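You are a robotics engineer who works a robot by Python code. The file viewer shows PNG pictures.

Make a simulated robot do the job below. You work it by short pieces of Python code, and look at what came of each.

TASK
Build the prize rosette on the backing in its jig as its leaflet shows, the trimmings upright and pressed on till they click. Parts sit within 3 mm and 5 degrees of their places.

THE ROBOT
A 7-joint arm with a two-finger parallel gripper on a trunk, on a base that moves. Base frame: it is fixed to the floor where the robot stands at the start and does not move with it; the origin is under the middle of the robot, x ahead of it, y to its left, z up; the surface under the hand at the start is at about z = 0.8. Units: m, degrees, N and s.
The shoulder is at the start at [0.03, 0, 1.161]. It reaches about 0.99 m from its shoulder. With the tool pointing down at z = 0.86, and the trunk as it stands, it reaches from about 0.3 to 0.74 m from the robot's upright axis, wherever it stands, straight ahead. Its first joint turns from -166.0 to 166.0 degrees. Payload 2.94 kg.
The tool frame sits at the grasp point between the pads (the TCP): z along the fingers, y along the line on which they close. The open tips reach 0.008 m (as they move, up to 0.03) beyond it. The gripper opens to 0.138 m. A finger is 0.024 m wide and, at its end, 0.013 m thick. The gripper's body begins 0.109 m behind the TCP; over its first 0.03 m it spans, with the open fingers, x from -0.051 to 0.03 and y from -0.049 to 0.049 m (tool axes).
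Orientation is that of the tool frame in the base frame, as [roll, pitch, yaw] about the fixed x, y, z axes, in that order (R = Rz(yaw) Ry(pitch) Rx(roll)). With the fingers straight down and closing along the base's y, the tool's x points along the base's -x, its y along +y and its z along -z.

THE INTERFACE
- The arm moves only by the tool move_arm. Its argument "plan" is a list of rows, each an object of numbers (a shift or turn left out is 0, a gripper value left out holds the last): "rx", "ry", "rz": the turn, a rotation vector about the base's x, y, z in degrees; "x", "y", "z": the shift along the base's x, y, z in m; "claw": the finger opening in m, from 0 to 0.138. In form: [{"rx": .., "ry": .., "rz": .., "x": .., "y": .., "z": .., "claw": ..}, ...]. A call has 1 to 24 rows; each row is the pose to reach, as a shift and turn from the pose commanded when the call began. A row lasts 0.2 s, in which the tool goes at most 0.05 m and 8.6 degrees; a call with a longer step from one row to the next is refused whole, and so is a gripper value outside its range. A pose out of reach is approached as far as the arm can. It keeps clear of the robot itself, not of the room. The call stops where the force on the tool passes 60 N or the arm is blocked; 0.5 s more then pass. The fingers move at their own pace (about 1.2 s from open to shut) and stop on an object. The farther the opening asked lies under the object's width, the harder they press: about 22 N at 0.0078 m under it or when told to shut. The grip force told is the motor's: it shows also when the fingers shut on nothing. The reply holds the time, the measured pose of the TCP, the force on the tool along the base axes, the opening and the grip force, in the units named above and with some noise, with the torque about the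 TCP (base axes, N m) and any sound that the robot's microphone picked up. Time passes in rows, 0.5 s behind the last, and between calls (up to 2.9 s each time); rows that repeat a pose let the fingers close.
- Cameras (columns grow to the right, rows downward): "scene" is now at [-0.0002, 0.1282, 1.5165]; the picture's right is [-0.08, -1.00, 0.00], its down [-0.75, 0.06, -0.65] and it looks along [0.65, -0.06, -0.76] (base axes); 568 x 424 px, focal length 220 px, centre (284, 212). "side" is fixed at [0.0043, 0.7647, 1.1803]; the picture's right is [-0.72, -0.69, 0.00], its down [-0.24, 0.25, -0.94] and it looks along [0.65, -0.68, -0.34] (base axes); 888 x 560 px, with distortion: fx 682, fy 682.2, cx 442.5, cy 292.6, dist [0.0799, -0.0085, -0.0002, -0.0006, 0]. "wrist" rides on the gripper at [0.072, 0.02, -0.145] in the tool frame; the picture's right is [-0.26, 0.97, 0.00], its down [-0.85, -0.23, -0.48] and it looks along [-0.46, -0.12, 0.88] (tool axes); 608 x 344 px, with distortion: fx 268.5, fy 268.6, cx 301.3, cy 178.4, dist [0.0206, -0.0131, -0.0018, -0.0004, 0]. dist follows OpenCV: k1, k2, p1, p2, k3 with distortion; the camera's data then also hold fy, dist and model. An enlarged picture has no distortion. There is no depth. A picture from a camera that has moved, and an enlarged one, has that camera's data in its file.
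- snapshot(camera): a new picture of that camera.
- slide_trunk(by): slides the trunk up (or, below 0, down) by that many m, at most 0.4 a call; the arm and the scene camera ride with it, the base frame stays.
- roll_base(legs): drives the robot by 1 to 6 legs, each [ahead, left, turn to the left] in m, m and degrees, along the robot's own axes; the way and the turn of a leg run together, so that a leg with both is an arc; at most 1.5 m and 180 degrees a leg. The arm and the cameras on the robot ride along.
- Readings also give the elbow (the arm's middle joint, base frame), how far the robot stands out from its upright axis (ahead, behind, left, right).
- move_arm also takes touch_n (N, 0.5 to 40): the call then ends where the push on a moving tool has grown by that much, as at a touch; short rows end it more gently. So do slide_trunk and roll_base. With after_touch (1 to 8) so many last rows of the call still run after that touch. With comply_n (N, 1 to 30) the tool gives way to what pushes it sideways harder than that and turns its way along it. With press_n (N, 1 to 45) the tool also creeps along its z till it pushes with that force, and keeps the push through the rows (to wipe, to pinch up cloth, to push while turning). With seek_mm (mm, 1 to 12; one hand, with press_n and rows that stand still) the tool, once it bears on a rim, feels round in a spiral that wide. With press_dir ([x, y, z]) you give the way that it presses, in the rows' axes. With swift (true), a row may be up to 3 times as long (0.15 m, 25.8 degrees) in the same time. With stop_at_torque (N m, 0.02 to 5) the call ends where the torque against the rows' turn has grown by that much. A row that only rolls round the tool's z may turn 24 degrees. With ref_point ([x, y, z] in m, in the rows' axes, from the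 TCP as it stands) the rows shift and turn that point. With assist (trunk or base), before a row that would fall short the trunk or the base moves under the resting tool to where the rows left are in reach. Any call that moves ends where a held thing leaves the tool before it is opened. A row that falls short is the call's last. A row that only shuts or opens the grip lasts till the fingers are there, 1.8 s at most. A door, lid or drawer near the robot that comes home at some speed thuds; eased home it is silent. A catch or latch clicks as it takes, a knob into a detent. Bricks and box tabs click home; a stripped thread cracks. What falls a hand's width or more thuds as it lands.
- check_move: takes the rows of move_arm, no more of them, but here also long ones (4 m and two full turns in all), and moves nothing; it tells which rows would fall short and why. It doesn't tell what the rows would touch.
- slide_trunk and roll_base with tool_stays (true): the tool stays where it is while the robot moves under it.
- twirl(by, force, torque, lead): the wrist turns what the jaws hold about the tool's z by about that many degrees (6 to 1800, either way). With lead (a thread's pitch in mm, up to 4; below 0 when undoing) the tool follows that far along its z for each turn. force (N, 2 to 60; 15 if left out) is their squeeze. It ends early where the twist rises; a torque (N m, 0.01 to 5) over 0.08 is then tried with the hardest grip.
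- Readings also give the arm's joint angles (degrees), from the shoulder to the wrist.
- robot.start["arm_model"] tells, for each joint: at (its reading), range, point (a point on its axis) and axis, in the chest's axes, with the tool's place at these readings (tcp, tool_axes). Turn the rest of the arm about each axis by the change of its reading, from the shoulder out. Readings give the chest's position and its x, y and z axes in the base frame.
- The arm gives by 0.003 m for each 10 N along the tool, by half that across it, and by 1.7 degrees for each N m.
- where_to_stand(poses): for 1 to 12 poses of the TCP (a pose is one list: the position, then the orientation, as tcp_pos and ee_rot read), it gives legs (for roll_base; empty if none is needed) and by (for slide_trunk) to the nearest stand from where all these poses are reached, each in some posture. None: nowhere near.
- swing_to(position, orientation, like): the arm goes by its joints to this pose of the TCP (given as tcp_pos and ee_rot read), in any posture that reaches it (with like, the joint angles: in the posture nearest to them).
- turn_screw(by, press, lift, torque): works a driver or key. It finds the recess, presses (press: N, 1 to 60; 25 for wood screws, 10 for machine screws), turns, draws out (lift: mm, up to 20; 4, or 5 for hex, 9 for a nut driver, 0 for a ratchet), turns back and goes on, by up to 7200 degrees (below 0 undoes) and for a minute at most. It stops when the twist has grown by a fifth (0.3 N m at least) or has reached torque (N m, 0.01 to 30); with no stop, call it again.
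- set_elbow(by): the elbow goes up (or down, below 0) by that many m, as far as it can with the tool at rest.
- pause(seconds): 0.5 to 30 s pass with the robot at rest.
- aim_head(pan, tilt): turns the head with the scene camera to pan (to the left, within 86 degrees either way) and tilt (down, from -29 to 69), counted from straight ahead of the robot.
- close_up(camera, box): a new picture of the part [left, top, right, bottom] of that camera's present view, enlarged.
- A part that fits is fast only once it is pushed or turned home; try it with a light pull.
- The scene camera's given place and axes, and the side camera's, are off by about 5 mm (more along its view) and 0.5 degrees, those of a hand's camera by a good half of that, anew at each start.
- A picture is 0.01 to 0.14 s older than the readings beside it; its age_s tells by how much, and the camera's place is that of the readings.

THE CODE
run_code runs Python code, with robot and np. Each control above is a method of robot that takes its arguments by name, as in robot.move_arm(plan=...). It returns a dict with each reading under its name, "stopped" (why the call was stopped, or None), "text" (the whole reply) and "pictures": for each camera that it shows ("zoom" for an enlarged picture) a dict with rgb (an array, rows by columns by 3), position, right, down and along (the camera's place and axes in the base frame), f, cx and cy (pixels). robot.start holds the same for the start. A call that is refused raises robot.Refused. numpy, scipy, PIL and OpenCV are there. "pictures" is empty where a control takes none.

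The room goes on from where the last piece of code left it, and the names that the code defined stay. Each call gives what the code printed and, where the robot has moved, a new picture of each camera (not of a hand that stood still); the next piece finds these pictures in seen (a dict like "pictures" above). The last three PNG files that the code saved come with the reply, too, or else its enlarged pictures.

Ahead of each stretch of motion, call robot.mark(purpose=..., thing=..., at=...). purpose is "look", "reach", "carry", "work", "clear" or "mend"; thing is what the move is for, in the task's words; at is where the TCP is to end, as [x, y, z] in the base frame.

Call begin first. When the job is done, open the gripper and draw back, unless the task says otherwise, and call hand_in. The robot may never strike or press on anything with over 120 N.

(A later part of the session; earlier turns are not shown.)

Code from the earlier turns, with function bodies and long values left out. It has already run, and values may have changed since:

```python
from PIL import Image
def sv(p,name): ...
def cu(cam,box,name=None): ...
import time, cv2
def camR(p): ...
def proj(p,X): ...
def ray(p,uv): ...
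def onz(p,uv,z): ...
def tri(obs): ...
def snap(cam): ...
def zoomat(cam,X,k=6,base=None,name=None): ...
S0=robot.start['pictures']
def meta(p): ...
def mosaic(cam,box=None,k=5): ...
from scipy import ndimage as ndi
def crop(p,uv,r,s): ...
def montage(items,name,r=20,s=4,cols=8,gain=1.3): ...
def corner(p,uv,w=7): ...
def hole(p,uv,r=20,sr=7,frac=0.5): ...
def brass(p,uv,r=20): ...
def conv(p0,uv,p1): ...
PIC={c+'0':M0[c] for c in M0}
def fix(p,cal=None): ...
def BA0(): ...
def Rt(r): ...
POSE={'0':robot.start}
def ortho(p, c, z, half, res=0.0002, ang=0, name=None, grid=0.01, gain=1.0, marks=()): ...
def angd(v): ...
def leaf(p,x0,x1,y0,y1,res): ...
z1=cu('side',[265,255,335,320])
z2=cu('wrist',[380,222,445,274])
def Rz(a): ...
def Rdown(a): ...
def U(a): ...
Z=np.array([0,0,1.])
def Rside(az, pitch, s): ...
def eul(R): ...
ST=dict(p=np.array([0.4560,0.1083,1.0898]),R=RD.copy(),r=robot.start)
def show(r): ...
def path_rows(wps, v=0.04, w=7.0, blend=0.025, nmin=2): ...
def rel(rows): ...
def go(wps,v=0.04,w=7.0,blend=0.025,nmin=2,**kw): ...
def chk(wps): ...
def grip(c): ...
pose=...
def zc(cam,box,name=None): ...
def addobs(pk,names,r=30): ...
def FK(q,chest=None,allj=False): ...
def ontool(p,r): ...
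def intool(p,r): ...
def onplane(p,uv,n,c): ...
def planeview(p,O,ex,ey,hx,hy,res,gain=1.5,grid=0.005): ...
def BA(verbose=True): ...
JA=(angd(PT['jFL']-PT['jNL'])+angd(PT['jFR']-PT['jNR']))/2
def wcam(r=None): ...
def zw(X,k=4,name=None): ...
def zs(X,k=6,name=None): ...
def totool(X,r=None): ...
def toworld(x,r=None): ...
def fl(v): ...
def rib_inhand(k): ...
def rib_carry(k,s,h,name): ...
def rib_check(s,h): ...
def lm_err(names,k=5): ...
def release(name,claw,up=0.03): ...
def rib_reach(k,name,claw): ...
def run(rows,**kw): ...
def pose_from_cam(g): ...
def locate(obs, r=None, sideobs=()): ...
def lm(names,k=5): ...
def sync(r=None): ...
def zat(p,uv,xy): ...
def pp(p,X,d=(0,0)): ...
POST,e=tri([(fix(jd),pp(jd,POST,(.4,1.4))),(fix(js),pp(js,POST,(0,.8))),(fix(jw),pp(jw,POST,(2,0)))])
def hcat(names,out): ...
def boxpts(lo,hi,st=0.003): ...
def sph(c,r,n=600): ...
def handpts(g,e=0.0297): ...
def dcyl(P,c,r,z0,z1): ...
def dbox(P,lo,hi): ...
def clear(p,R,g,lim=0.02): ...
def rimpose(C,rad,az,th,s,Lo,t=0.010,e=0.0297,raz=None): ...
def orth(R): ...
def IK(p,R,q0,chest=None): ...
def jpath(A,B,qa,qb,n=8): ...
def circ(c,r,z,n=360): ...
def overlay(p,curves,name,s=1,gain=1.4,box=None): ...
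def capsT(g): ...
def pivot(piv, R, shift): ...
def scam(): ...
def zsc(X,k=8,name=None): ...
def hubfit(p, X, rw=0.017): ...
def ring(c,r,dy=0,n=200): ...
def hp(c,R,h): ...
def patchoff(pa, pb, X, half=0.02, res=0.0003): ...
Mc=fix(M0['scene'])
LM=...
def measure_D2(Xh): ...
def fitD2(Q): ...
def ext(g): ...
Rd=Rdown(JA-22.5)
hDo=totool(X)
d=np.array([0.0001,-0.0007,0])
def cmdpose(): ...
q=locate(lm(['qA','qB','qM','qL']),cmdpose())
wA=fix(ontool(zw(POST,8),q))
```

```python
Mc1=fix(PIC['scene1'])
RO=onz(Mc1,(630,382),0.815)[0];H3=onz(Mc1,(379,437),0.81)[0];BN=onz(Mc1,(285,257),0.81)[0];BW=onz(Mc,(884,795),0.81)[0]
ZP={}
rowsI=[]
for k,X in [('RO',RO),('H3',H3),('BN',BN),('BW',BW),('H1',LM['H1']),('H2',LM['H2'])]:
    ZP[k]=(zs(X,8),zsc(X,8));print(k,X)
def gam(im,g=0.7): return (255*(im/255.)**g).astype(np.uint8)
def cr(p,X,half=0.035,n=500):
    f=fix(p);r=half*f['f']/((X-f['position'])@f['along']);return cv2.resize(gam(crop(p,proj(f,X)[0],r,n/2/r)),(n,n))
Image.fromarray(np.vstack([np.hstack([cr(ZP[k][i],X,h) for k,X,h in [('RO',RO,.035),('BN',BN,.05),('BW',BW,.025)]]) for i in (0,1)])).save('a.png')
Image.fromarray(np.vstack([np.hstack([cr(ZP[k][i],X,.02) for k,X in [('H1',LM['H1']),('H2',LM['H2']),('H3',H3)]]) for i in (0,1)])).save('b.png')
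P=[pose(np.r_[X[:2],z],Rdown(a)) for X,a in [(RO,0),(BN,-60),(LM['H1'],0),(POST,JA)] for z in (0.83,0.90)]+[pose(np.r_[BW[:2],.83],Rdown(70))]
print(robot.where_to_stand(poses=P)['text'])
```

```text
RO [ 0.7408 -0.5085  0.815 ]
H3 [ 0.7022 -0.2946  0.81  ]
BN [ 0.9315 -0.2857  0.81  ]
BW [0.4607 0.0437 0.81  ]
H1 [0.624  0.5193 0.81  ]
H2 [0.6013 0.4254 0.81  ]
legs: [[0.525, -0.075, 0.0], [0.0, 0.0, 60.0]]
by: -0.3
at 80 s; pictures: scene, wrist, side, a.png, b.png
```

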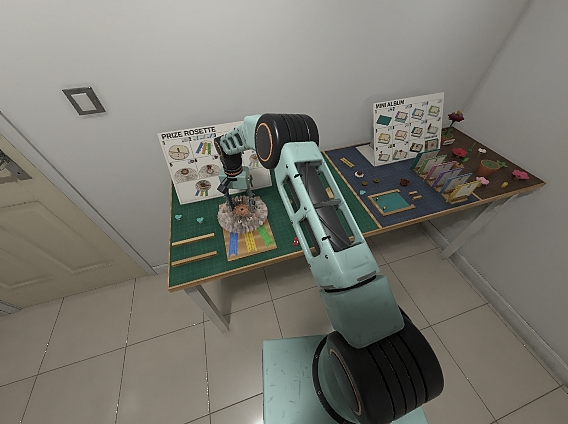

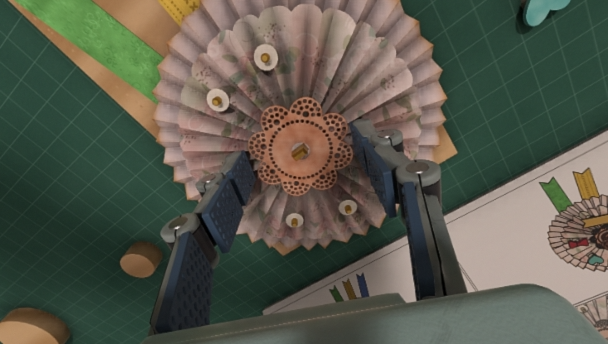

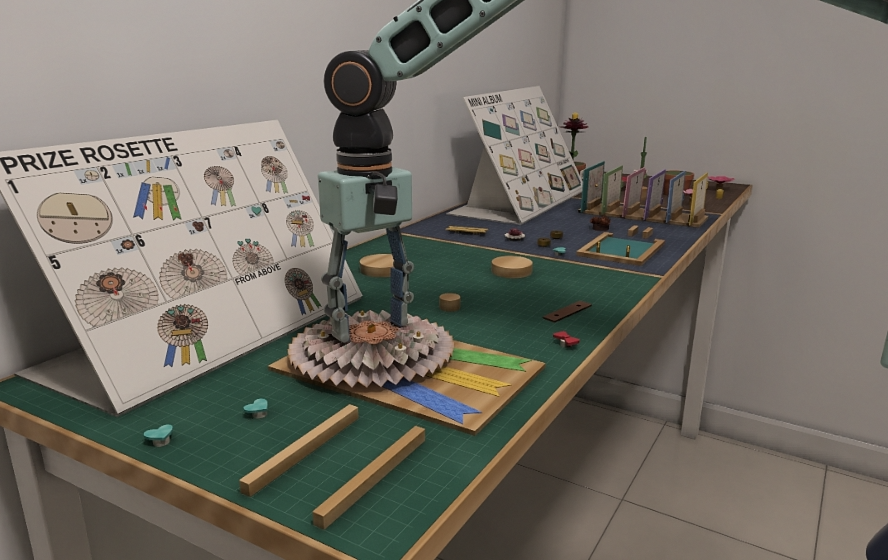

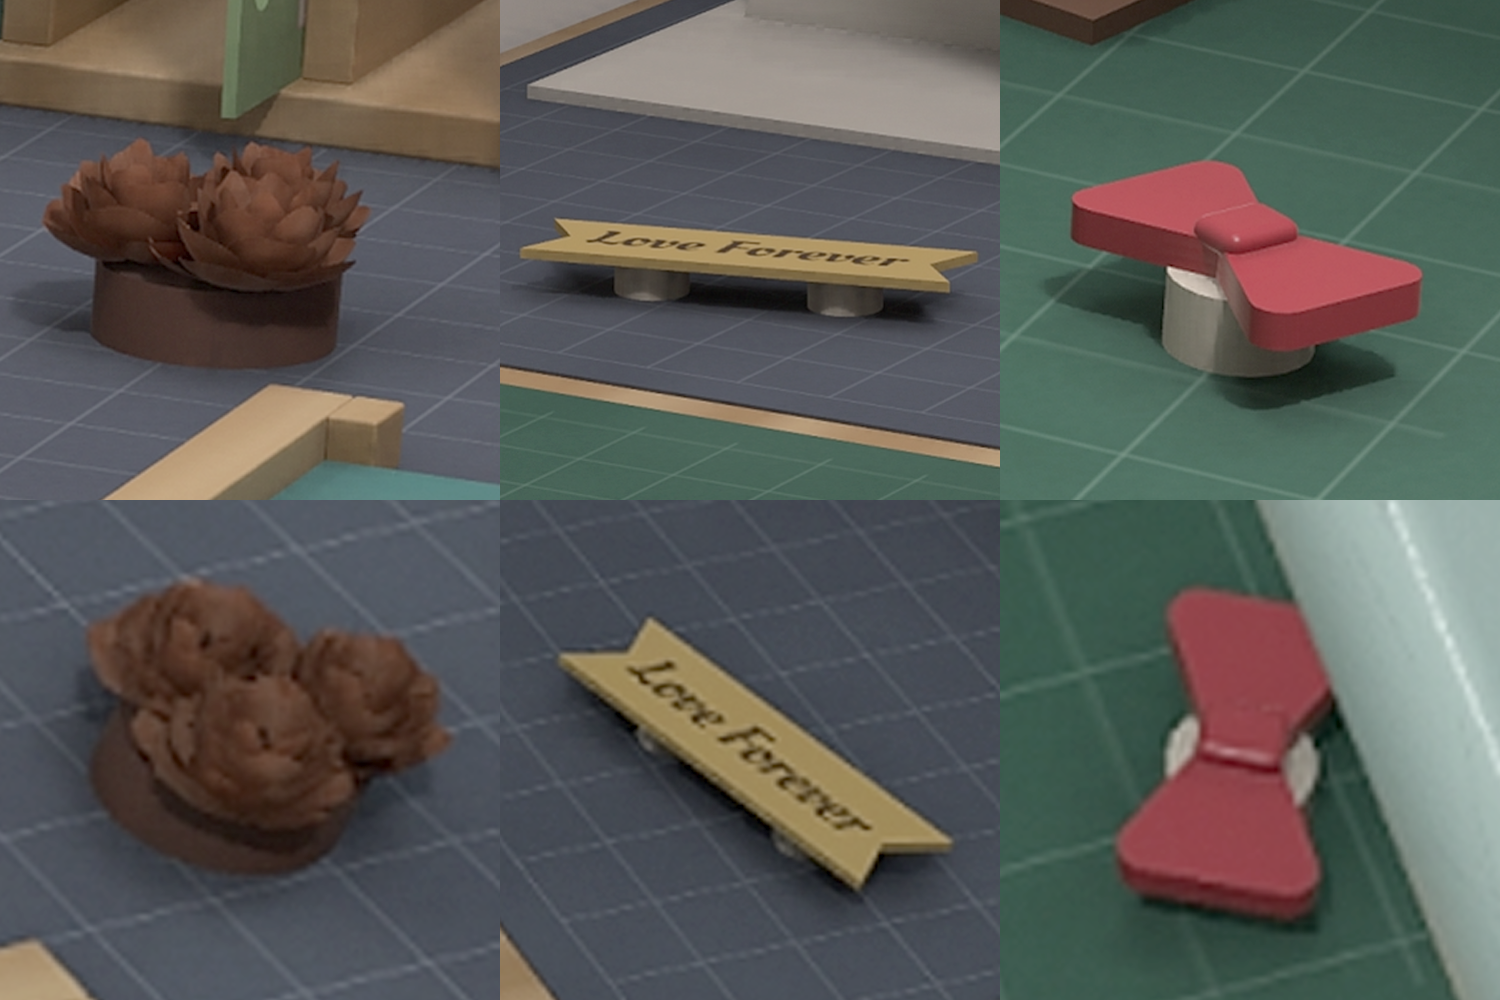

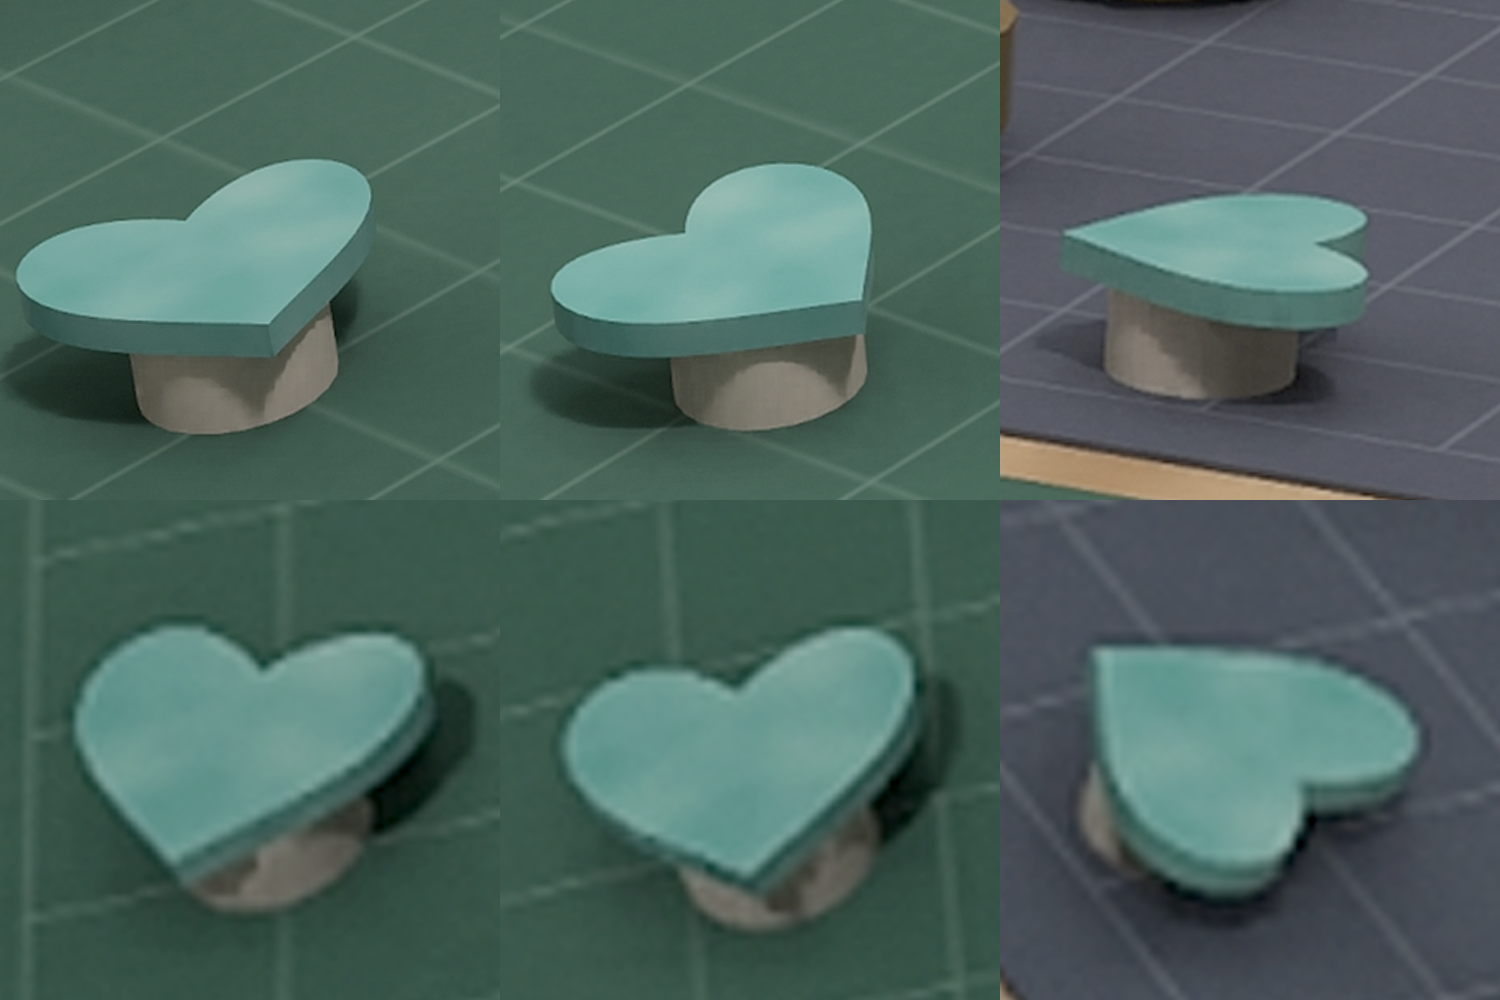

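```python
for e in (2,10,18,25,30,35,40,50,60,140,147):
    p,R,J=FK([0,60,0,e,0,0,0],allj=True);print(e,round(np.linalg.norm(J[5][0]-J[1][0]),4),end='; ')
print()
def crpt(p,X,half,uv,n=500):
    f=fix(p);r=half*f['f']/((X-f['position'])@f['along']);return f,proj(f,X)[0]+(np.array(uv)%n-n/2)*2*r/n
HT={}
for k,X,tips,notch in [('H1',LM['H1'],[(268,325),(176,865)],[(186,221),(261,676)]),('H2',LM['H2'],[(863,301),(754,876)],[(687,234),(738,697)]),('H3',H3,[(1062,235),(1095,651)],[(1316,244),(1302,783)])]:
    T,e1=tri([crpt(ZP[k][i],X,.02,tips[i]) for i in (0,1)]);N,e2=tri([crpt(ZP[k][i],X,.02,notch[i]) for i in (0,1)])
    HT[k]=dict(tip=T,notch=N,ang=angd(N-T));print(k,T,N,round(e1[0],2),round(e2[0],2),angd(N-T),np.linalg.norm(N-T))
C=[tri([crpt(ZP['BN'][i],BN,.05,uv[i]) for i in (0,1)]) for uv in [[(554,219),(651,617)],[(977,251),(952,841)],[(948,282),(861,882)],[(521,249),(560,657)]]]
for c in C:print(c)
C=np.array([c[0] for c in C]);BNC=C;print(C.mean(0),angd(C[1]+C[2]-C[0]-C[3]),np.linalg.norm(C[1]-C[0]),np.linalg.norm(C[3]-C[0]))
ortho(fix(ZP['RO'][1]),RO,0.826,0.04,0.00015,JA,'t1.png',0.01,1.8);ortho(fix(PIC['wrist0']),BW,0.8115,0.04,0.00015,JA,'t2.png',0.01,1.5)
ortho(fix(PIC['wrist3']),HT['H2']['tip']+U(HT['H2']['ang'])*0.013,HT['H2']['tip'][2],0.02,0.000075,HT['H2']['ang'],'t3.png',0.005,1.5);hcat(['t1.png','t2.png','t3.png'],'a.png')
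z2=ontool(z2,POSE['0'])
Image.fromarray(np.hstack([leaf(fix(z),0.3025,0.3225,0.044,0.064,0.00003) for z in (z1,z2)])).save('b.png')
```

```text
2 0.7111; 10 0.7133; 18 0.712; 25 0.708; 30 0.7035; 35 0.6977; 40 0.6906; 50 0.6724; 60 0.6491; 140 0.3073; 147 0.2674; 
H1 [0.6132 0.523  0.8093] [0.6324 0.5206 0.8095] 0.18 0.13 -7.160365785856433 0.01939706967518373
H2 [0.5886 0.4232 0.8095] [0.6073 0.4274 0.8099] 0.01 0.1 12.684531556051553 0.019103655490503114
H3 [ 0.714  -0.2854  0.8107] [ 0.6975 -0.2969  0.8109] 0.08 0.15 -144.97968406491302 0.020109913100484926
(array([ 0.9784, -0.2783,  0.8093]), [0.10656412396762348, 0.10656412396752474])
(array([ 0.8988, -0.3171,  0.8099]), [0.11671892759523356, 0.11671892759499412])
(array([ 0.8883, -0.2958,  0.8096]), [0.009079345397447558, 0.00907934539767039])
(array([ 0.9667, -0.2562,  0.8093]), [0.007599586925503435, 0.007599586925350314])
[ 0.9331 -0.2868  0.8095] -153.61962560790383 0.08854370408278937 0.025039763792432602
at 80 s; pictures: a.png, b.png
```

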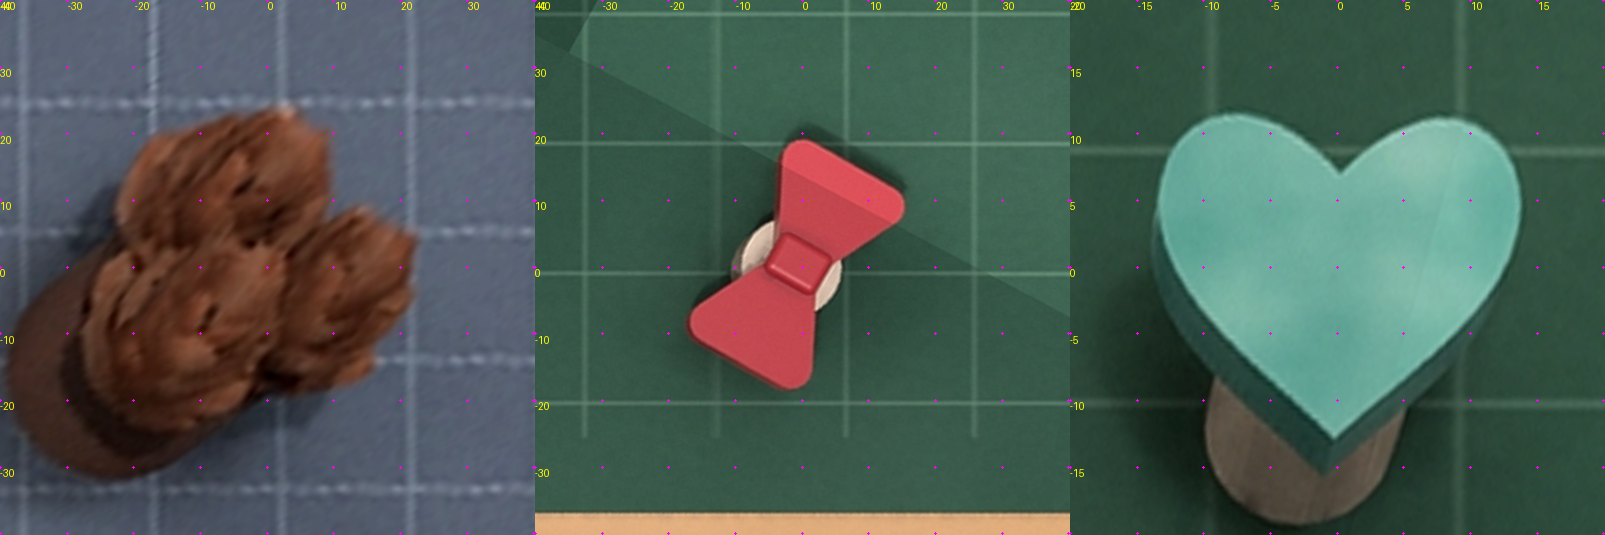

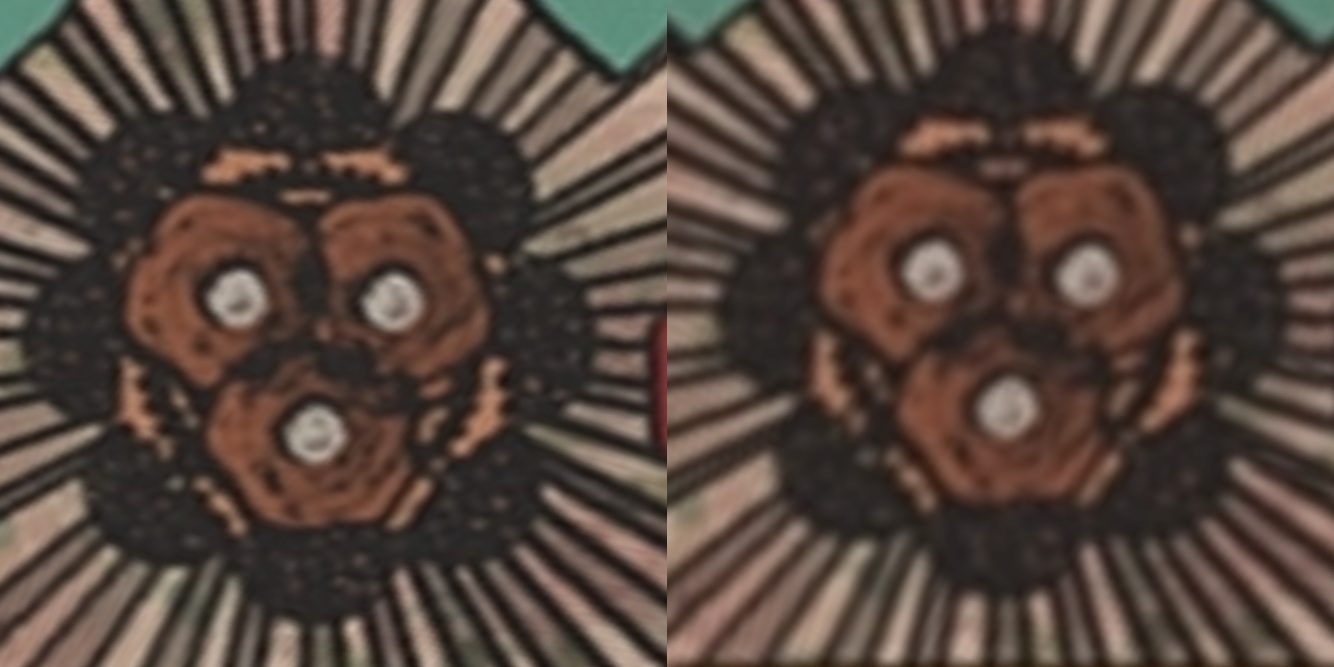

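```python
STAND=np.array([0.25,-0.078,0])
Rr=Rdown(-10.5);pr=np.r_[RO[:2],0.95]
wps=[(ST['p']+Z*0.06,ST['R']),(np.array([0.60,-0.10,0.955]),Rr,0.07),(pr-STAND,Rr)]
rows=path_rows(wps,v=0.045,w=7,blend=0.04);print(len(rows))
assert 'every row' in chk(rows)['text']
robot.mark(purpose='reach',thing='rose cluster',at=fl(np.r_[RO[:2],0.835]))
r=run(rows)
r=robot.roll_base(legs=[[0.16,-0.05,0]]);ST['r']=r;print(r['text'])
```

```text
20
every row is in reach
t 84.3 stopped None tcp [0.4907, -0.4318, 0.9518] rot [-180.0, 0.2, 169.8] F [0.6, -0.4, 0.1] T [0.03, 0.01, 0.02] gap 0.0715 gf 0.0 q [51.0, 52.7, 14.7, 65.9, -13.1, 62.8, -25.6]
  > joints allow a turn about the tool's z of: [220.0, -160.0]
  err mm [-0.0557 -1.3298  1.8   ] deg [-0.0359 -0.1967  0.3   ]
time: 86.0
tcp_pos: [0.6505, -0.4786, 0.9512]
ee_rot: [-179.9, 0.2, 169.7]
force: [0.5, -0.2, 0.3]
torque: [0.02, 0.01, 0.0]
finger_gap: 0.0715
gripper_force: 0.0
joint angles: [50.9, 52.6, 14.7, 66.1, -13.1, 62.7, -25.4]
elbow: [0.3893, -0.2845, 1.3557]
trunk travel left (down, up): [-0.381, 0.073]
robot x, y, heading: [0.1604, -0.0471, -0.2]
stands out: [0.544, 0.283, 0.283, 0.489]
chest position: [0.1589, -0.0486, 1.1594]
chest axes: [[1.0, 0.0, -0.0002], [0.0, 1.0, 0.0001], [0.0002, -0.0001, 1.0]]
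head pan, tilt: [-4.8, 49.2]
at 86 s; pictures: scene, wrist, side
```

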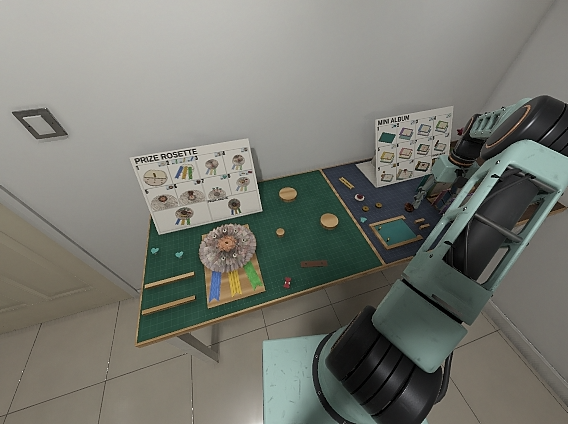

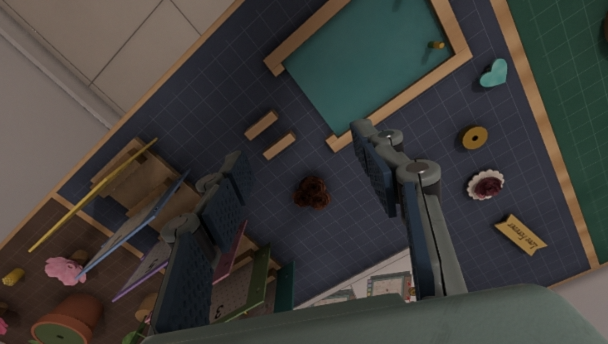

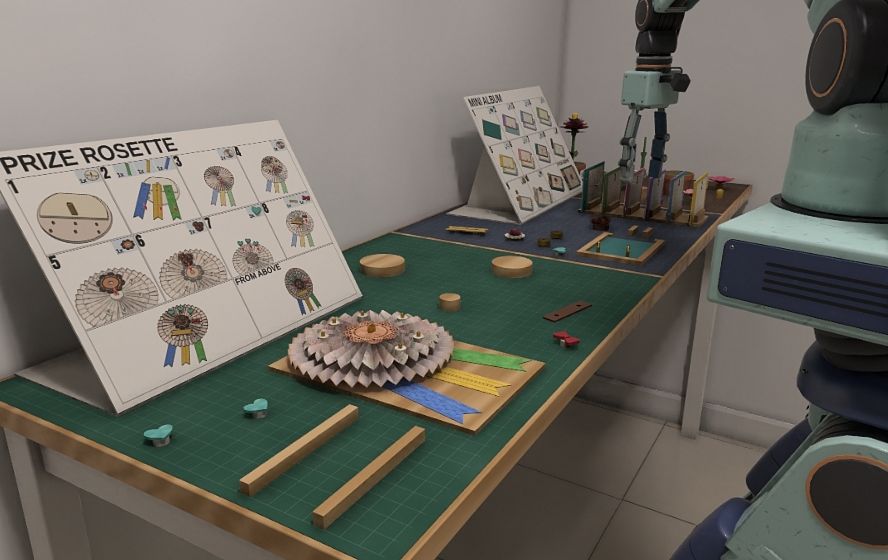

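```python
SD=fix(S0['side']);X,e=tri([(SD,(717,227)),(scam(),(263,341))]);print('chest corner',X,e,'u',X@U(JA),'bottom z',zat(SD,(709,299),X))
for uv in [(797,380),(800,420),(746,540),(745,500),(700,520),(662,558)]:
    print(uv,[onplane(SD,uv,(0,1,0),y)[0] for y in (0.04,-0.05,-0.12)])
ST['p']=np.array(r['tcp_pos'])+[0,0.0008,-0.001];ST['R']=Rz(-0.1)@ST['R']
POSE['6']=r
wR=zw(RO+Z*0.005,6);wH=zw(H3,5);wB=zw(BN,4)
ortho(fix(wR),RO,0.824,0.035,0.0001,JA,'t1.png',0.01,3);ortho(fix(wH),HT['H3']['tip']+U(HT['H3']['ang'])*0.013,0.810,0.035,0.0001,HT['H3']['ang'],'t2.png',0.01,1.6);hcat(['t1.png','t2.png'],'a.png')
```

```text
chest corner [0.2578 0.115  1.0124] [0.1446092096997103, 0.14460920969966887] u 0.2765592971388686 bottom z 0.9388113826386199
(797, 380) [array([0.184 , 0.04  , 0.8475]), array([ 0.2063, -0.05  ,  0.8059]), array([ 0.2236, -0.12  ,  0.7736])]
(800, 420) [array([0.1742, 0.04  , 0.8042]), array([ 0.1953, -0.05  ,  0.7573]), array([ 0.2117, -0.12  ,  0.7207])]
(746, 540) [array([0.2049, 0.04  , 0.6326]), array([ 0.2298, -0.05  ,  0.5642]), array([ 0.2492, -0.12  ,  0.5111])]
(745, 500) [array([0.2128, 0.04  , 0.6833]), array([ 0.2388, -0.05  ,  0.6213]), array([ 0.2589, -0.12  ,  0.5731])]
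(700, 520) [array([0.2585, 0.04  , 0.6298]), array([ 0.29  , -0.05  ,  0.5611]), array([ 0.3146, -0.12  ,  0.5077])]
(662, 558) [array([0.2986, 0.04  , 0.5481]), array([ 0.3352, -0.05  ,  0.4693]), array([ 0.3636, -0.12  ,  0.408 ])]
at 86 s; pictures: a.png
```

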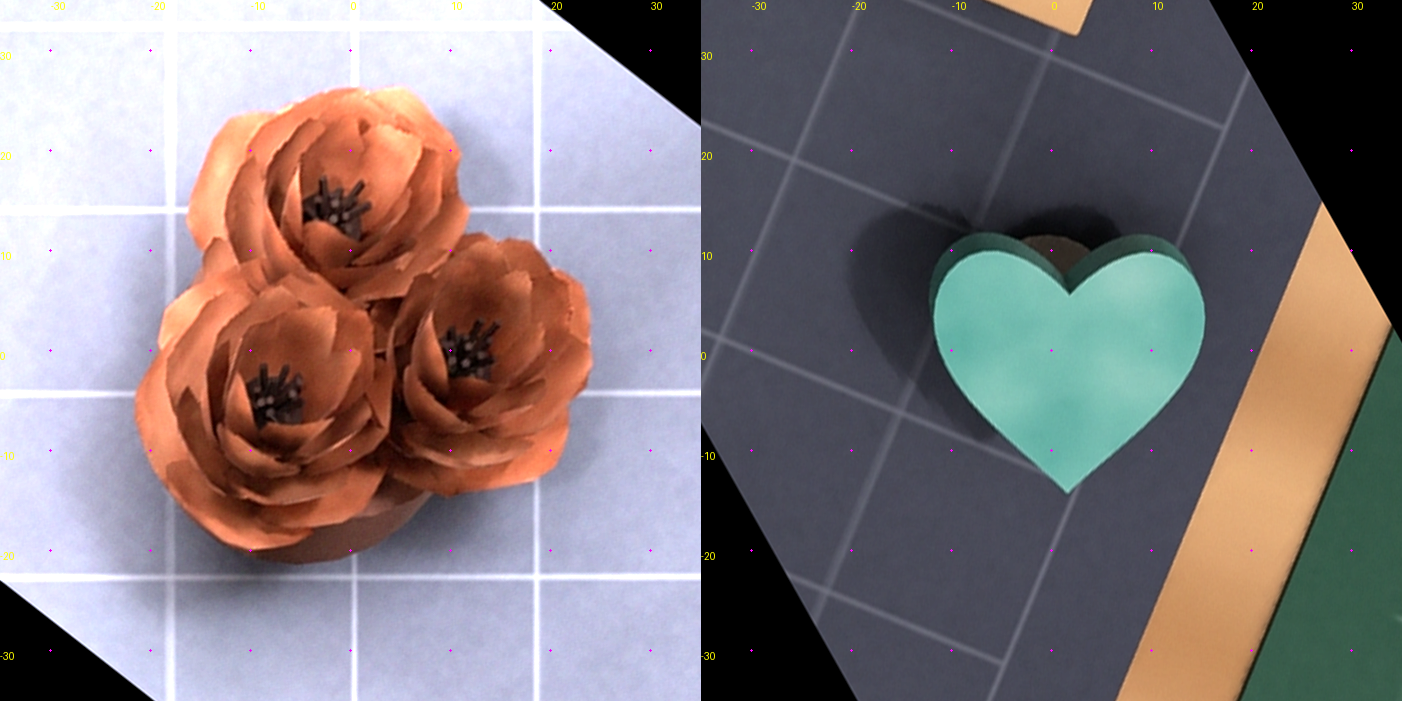

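```python
h0=r['robot x, y, heading'][2];y0=r['ee_rot'][2]
r=robot.roll_base(legs=[[0.10,-0.025,0]]);ST['r']=r;print(r['text'])
ST['p']=np.array(r['tcp_pos']);ST['R']=Rz(r['ee_rot'][2]-y0)@ST['R']
wR2=zw(RO+Z*0.005,5)
ortho(fix(wR2),RO,0.822,0.035,0.0001,JA,'a.png',0.01,3);
```

```text
time: 87.0
tcp_pos: [0.7539, -0.5047, 0.9504]
ee_rot: [-179.9, -0.2, 169.6]
force: [0.9, -0.6, -0.8]
torque: [0.0, 0.1, 0.0]
finger_gap: 0.0715
gripper_force: 0.1
joint angles: [50.8, 52.7, 14.6, 65.8, -13.2, 63.0, -25.4]
elbow: [0.4931, -0.3088, 1.3509]
trunk travel left (down, up): [-0.381, 0.073]
robot x, y, heading: [0.2622, -0.0725, -0.0]
stands out: [0.546, 0.283, 0.283, 0.489]
chest position: [0.2629, -0.0747, 1.16]
chest axes: [[1.0, 0.0, -0.0025], [0.0, 1.0, 0.0005], [0.0025, -0.0005, 1.0]]
head pan, tilt: [-4.8, 49.2]
at 87 s; pictures: scene, wrist, side, a.png
```

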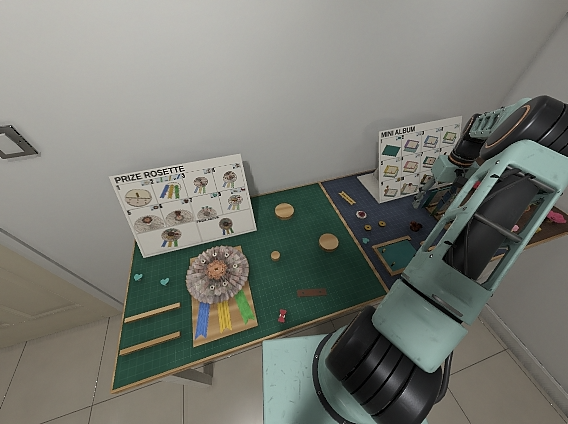

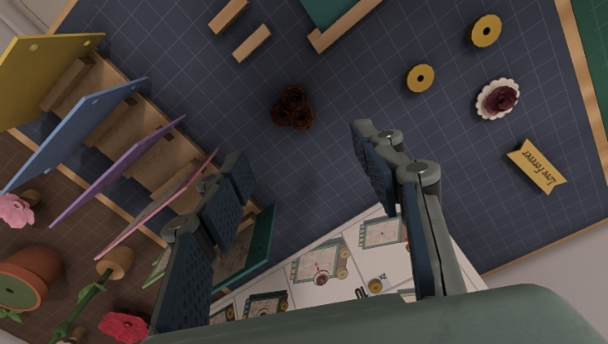

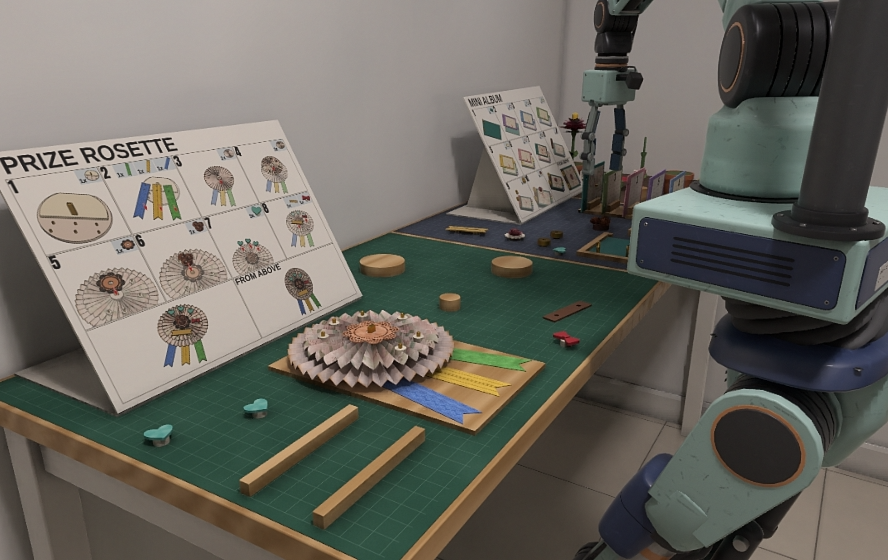

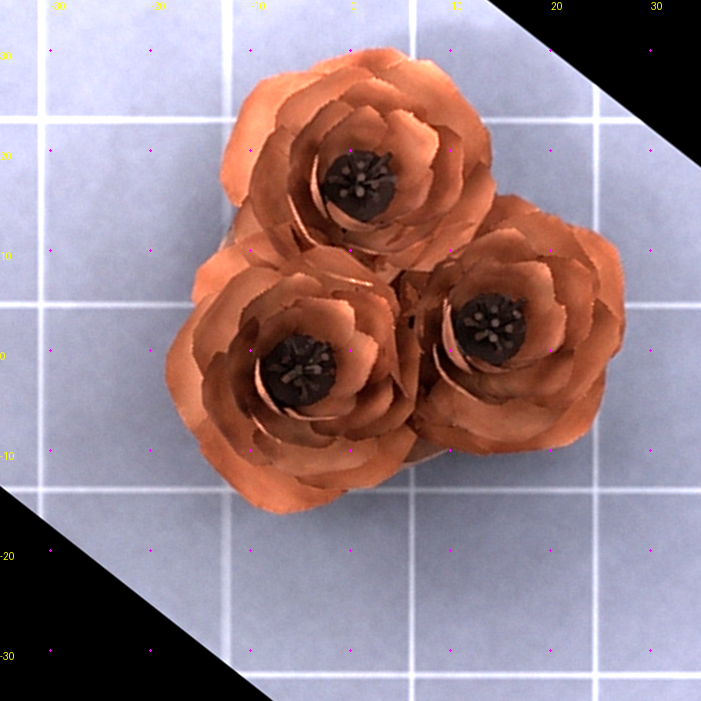

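```python
_,tow=ortho(fix(wR2),RO,0.822,0.035,0.0001,JA)
RC=tow([(360,185),(489,328),(299,370)]);cen=RC.mean(0);az=[angd(x-cen) for x in RC];print(cen,az,np.linalg.norm(RC-cen,axis=1))
lf=leaf(fix(z1),0.3025,0.3225,0.044,0.064,0.00003)
src=np.float32([(237,298),(392,301),(316,433)]);res=0.00015;n=220
rr=np.linalg.norm(RC-cen,axis=1).mean()/res
dst=np.float32([(n-rr*.866,n-rr*.5),(n+rr*.866,n-rr*.5),(n,n+rr)])
Mx,_=cv2.estimateAffinePartial2D(src,dst,method=cv2.LMEDS);lfw=cv2.warpAffine(lf,Mx,(2*n+1,2*n+1))
top=[];bot=[]
for a in az:
    im,_=ortho(fix(wR2),cen,0.822,n*res,res,a+180);top.append(np.clip(im*2.5,0,255).astype(np.uint8))
    m=ndi.binary_fill_holes(im[...,0].astype(int)-im[...,2]>8).astype(np.uint8);cs,_=cv2.findContours(m,cv2.RETR_EXTERNAL,cv2.CHAIN_APPROX_NONE)
    o=np.clip(lfw*1.3,0,255).astype(np.uint8);cv2.drawContours(o,[max(cs,key=len)],-1,(0,255,255),1);bot.append(o)
Image.fromarray(np.vstack([np.hstack(top),np.hstack(bot)])).save('a.png')
z3=zc('side',[160,245,215,285]);z4=zc('side',[180,212,215,238])
Image.fromarray(np.hstack([leaf(fix(z3),0.145,0.178,0.117,0.150,0.00005),leaf(fix(z4),0.187,0.2101,0.160,0.1831,0.000035)[:660,:660]][:1])).save('b.png')
Image.fromarray(gam(leaf(fix(z4),0.187,0.2101,0.160,0.1831,0.000035))).save('c.png')
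```

```text
[ 0.7469 -0.5105  0.822 ] [24.238895422479548, -95.04211494042572, 144.65206133714068] [0.0112 0.0112 0.0113]
at 87 s; pictures: a.png, b.png, c.png
```

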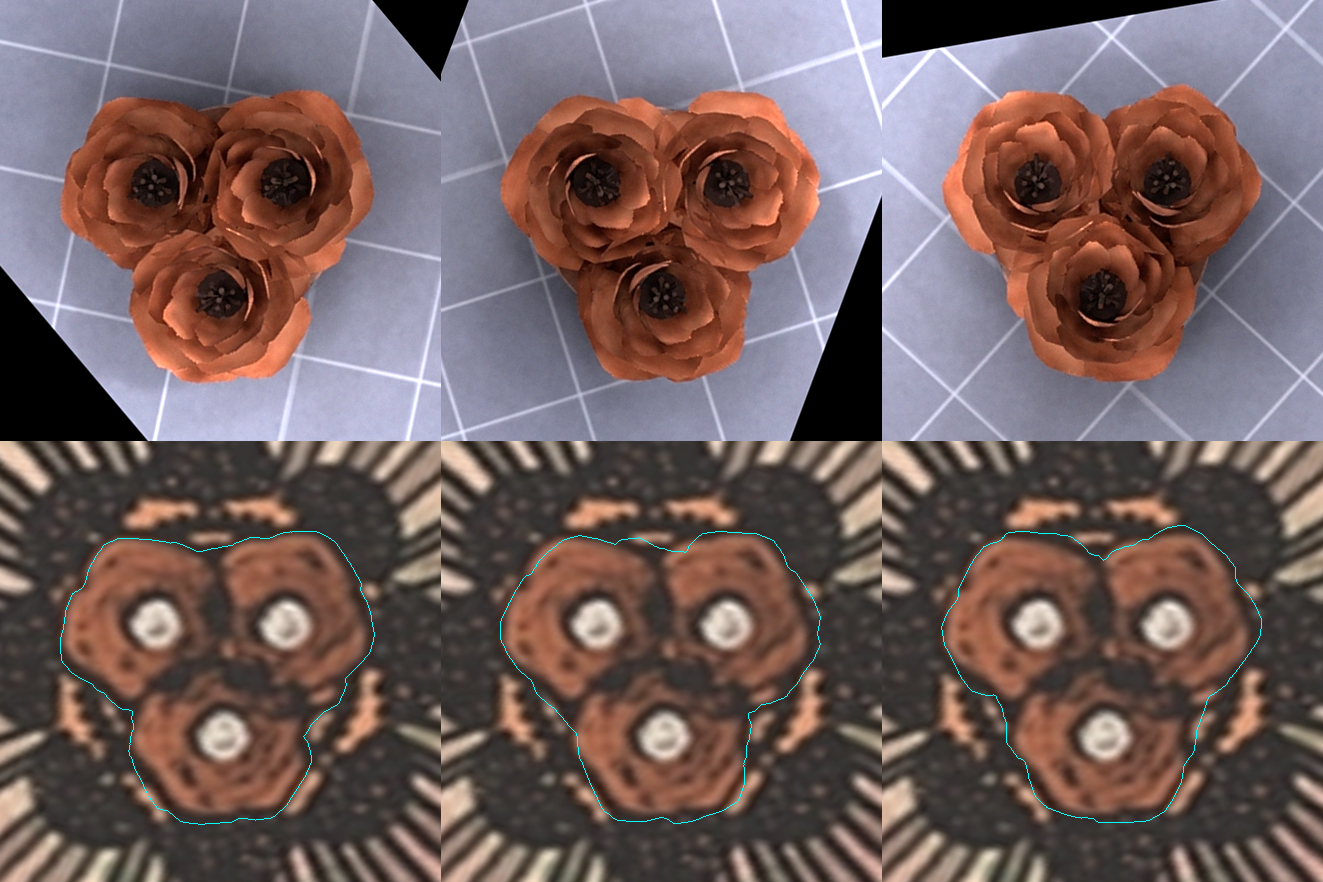

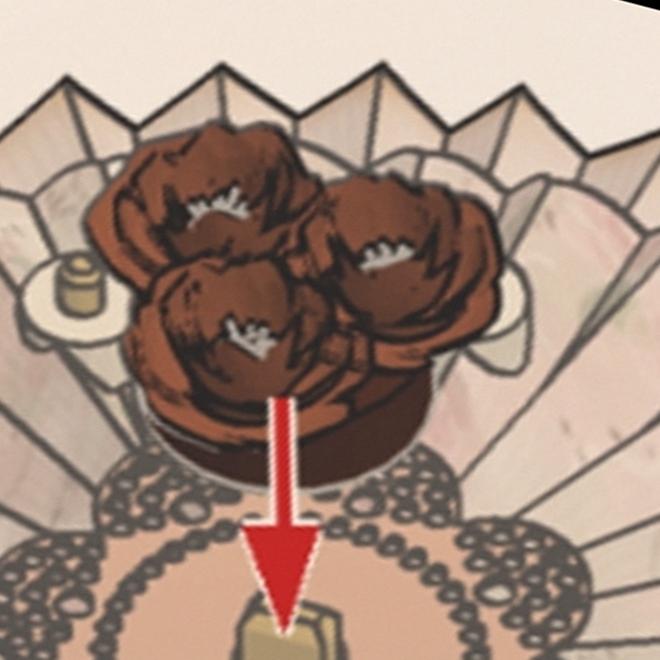

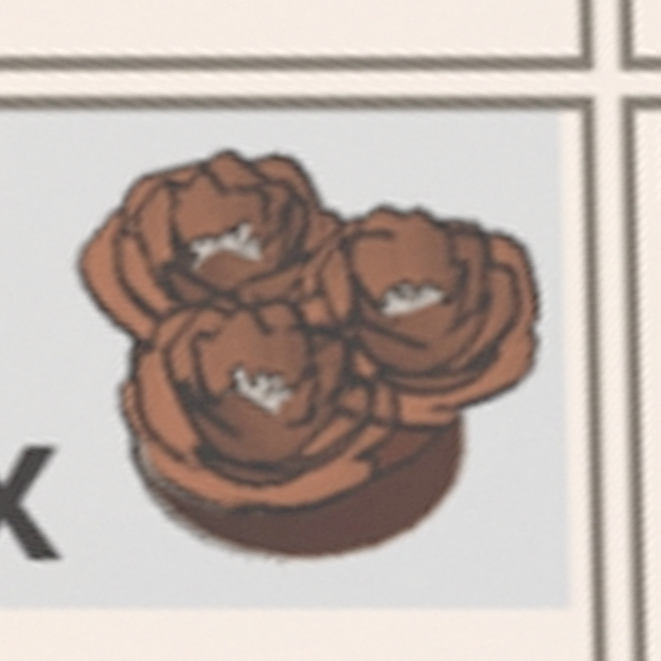

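```python
RA=np.mean([az[0],az[1]+120,az[2]-120]);print(RA)
Rr=Rdown(RA-90);pg=np.array([0.7445,-0.5095,0.836])
r=go([(pg+Z*0.06,Rr,0.062),(pg+Z*0.035,Rr)],v=0.02,w=7,blend=0.01)
wA=zw(RO,4);sA=zs(RO,8);cA=zsc(RO,8)
c0=np.array([0.7445,-0.5095,0.8002])
def rosecurves(c,a): return [circ(c,.017,c[2]),circ(c,.017,c[2]+.012)]+[circ(c+U(a+k)*.01125,.0035,c[2]+.018) for k in (0,120,240)]
overlay(fix(wA),rosecurves(c0,RA),'a.png',2,2.5);overlay(fix(sA),rosecurves(c0,RA),'t1.png',2,2,box=(588,262,1188,862));overlay(fix(ZP['RO'][1]),rosecurves(c0,RA),'t2.png',4,2,box=(836,548,1436,1148));hcat(['t1.png','t2.png'],'b.png')
```

```text
24.616280606398167
t 89.8 stopped None tcp [0.742, -0.5083, 0.8718] rot [-179.9, -0.3, 114.9] F [0.7, -0.4, 0.6] T [0.01, 0.01, -0.02] gap 0.0617 gf 0.0 q [44.9, 58.3, 1.8, 67.5, -1.9, 54.6, 22.2]
  > joints allow a turn about the tool's z of: [170.0, -220.0]
  err mm [-2.5  1.2  0.8] deg [0.2305 0.2164 0.284 ]
at 90 s; pictures: scene, wrist, side, a.png, b.png
```

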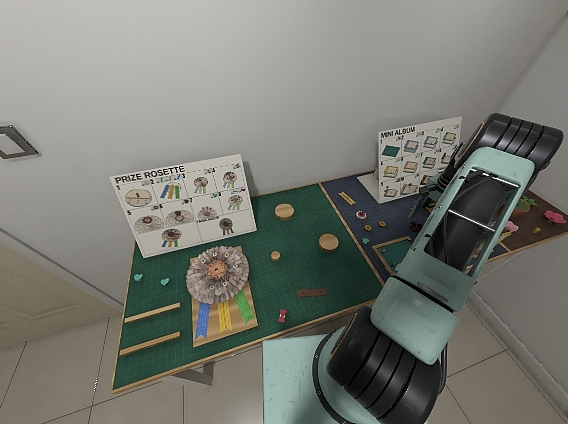

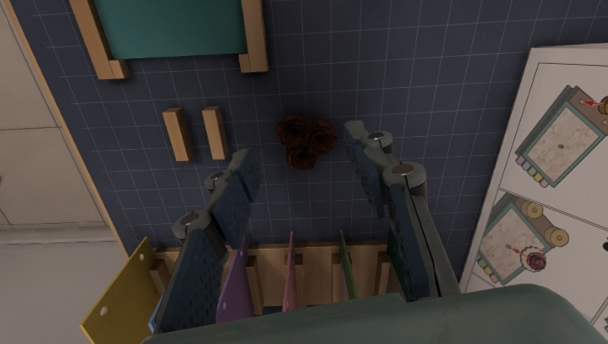

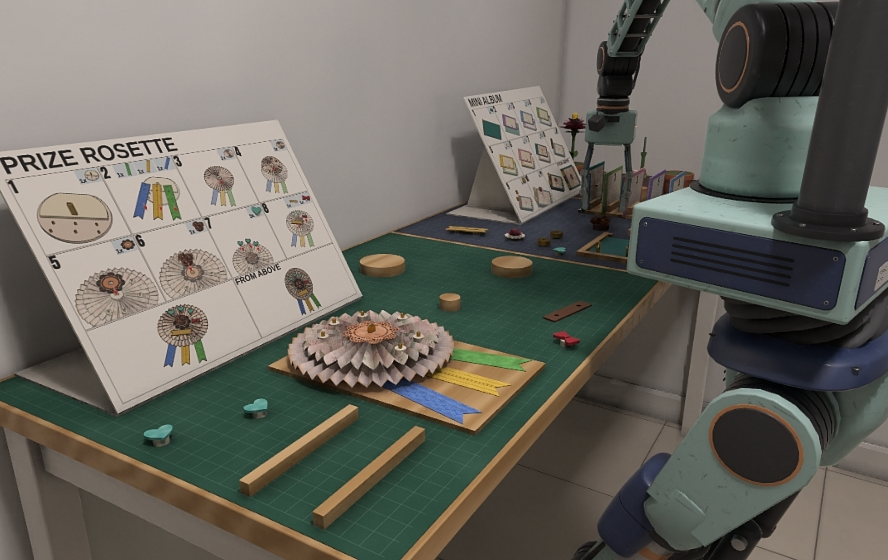

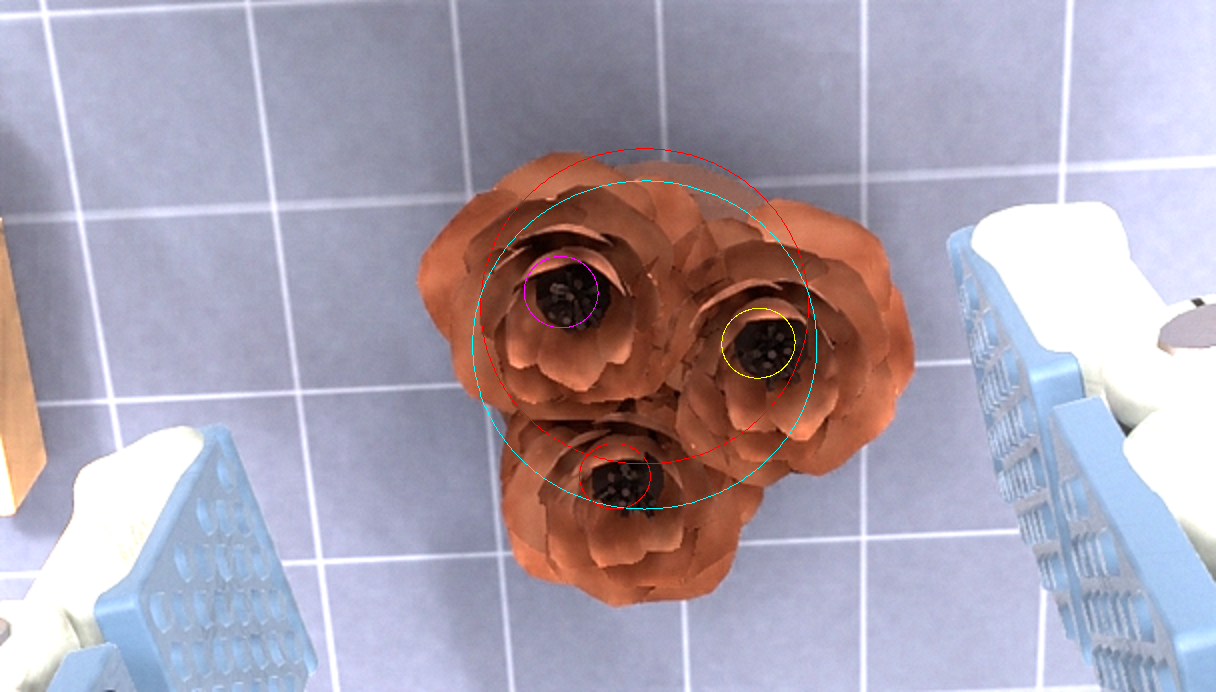

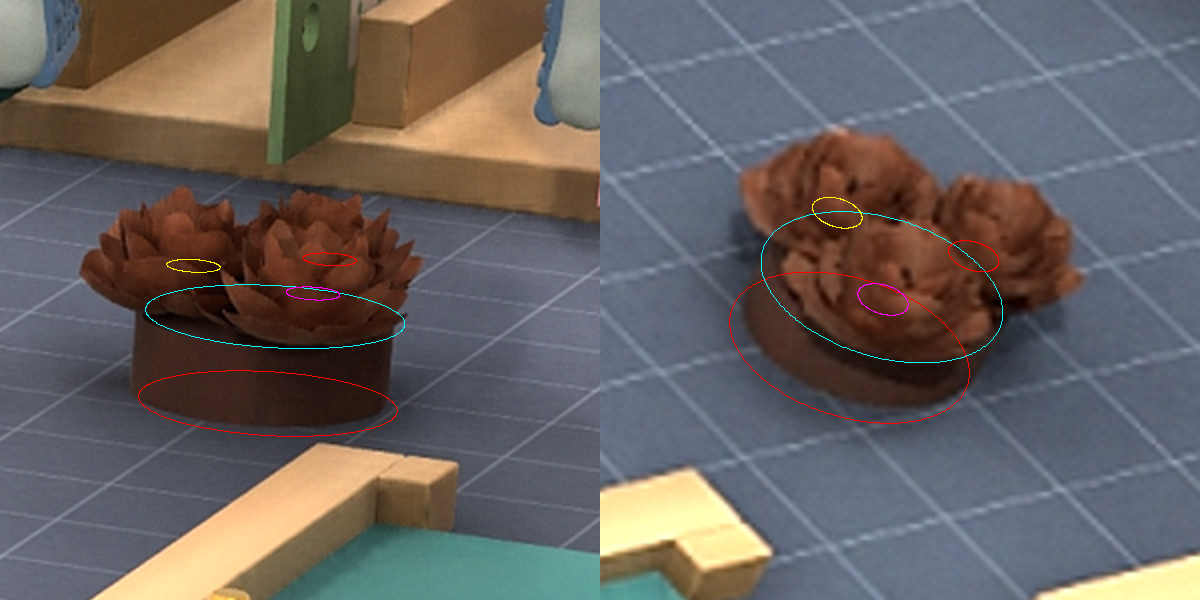

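```python
ST['p']=np.array([0.7424,-0.5085,0.8714])
c0=np.array([0.746,-0.5103,0.8004]);pg=c0+U(RA)*0.0012+Z*0.0345
r=go([(pg+Z*0.028,Rr),(pg,Rr)],v=0.006,blend=0.004,touch_n=4)
assert not r['stopped']
r=grip(0.026)
wA=zw(c0+Z*0.015,4);sA=zs(RO,8)
overlay(fix(wA),rosecurves(c0,RA),'a.png',2,2.5);overlay(fix(sA),rosecurves(c0,RA),'b.png',2,2,box=(488,262,1288,862))
```

```text
t 92.0 stopped None tcp [0.7484, -0.5096, 0.8351] rot [-179.9, -0.3, 115.0] F [-0.2, -0.1, 0.4] T [0.01, 0.0, -0.01] gap 0.0617 gf 0.1 q [44.5, 62.7, 1.5, 65.2, -1.7, 52.4, 22.3]
  > joints allow a turn about the tool's z of: [170.0, -220.0]
  err mm [1.3091 0.2002 0.2   ] deg [0.2304 0.2166 0.384 ]
t 92.8 stopped None tcp [0.7482, -0.5096, 0.8356] rot [-179.9, -0.3, 115.0] F [-0.1, -1.0, -0.5] T [0.01, -0.01, 0.0] gap 0.0423 gf 22.1 q [44.5, 62.7, 1.5, 65.3, -1.8, 52.4, 22.3]
  > mean force: [-0.12, -0.04, 0.03]
  > joints allow a turn about the tool's z of: [170.0, -220.0]
  err mm [1.1091 0.2002 0.7   ] deg [0.2304 0.2166 0.384 ]
at 93 s; pictures: scene, wrist, side, a.png, b.png
```

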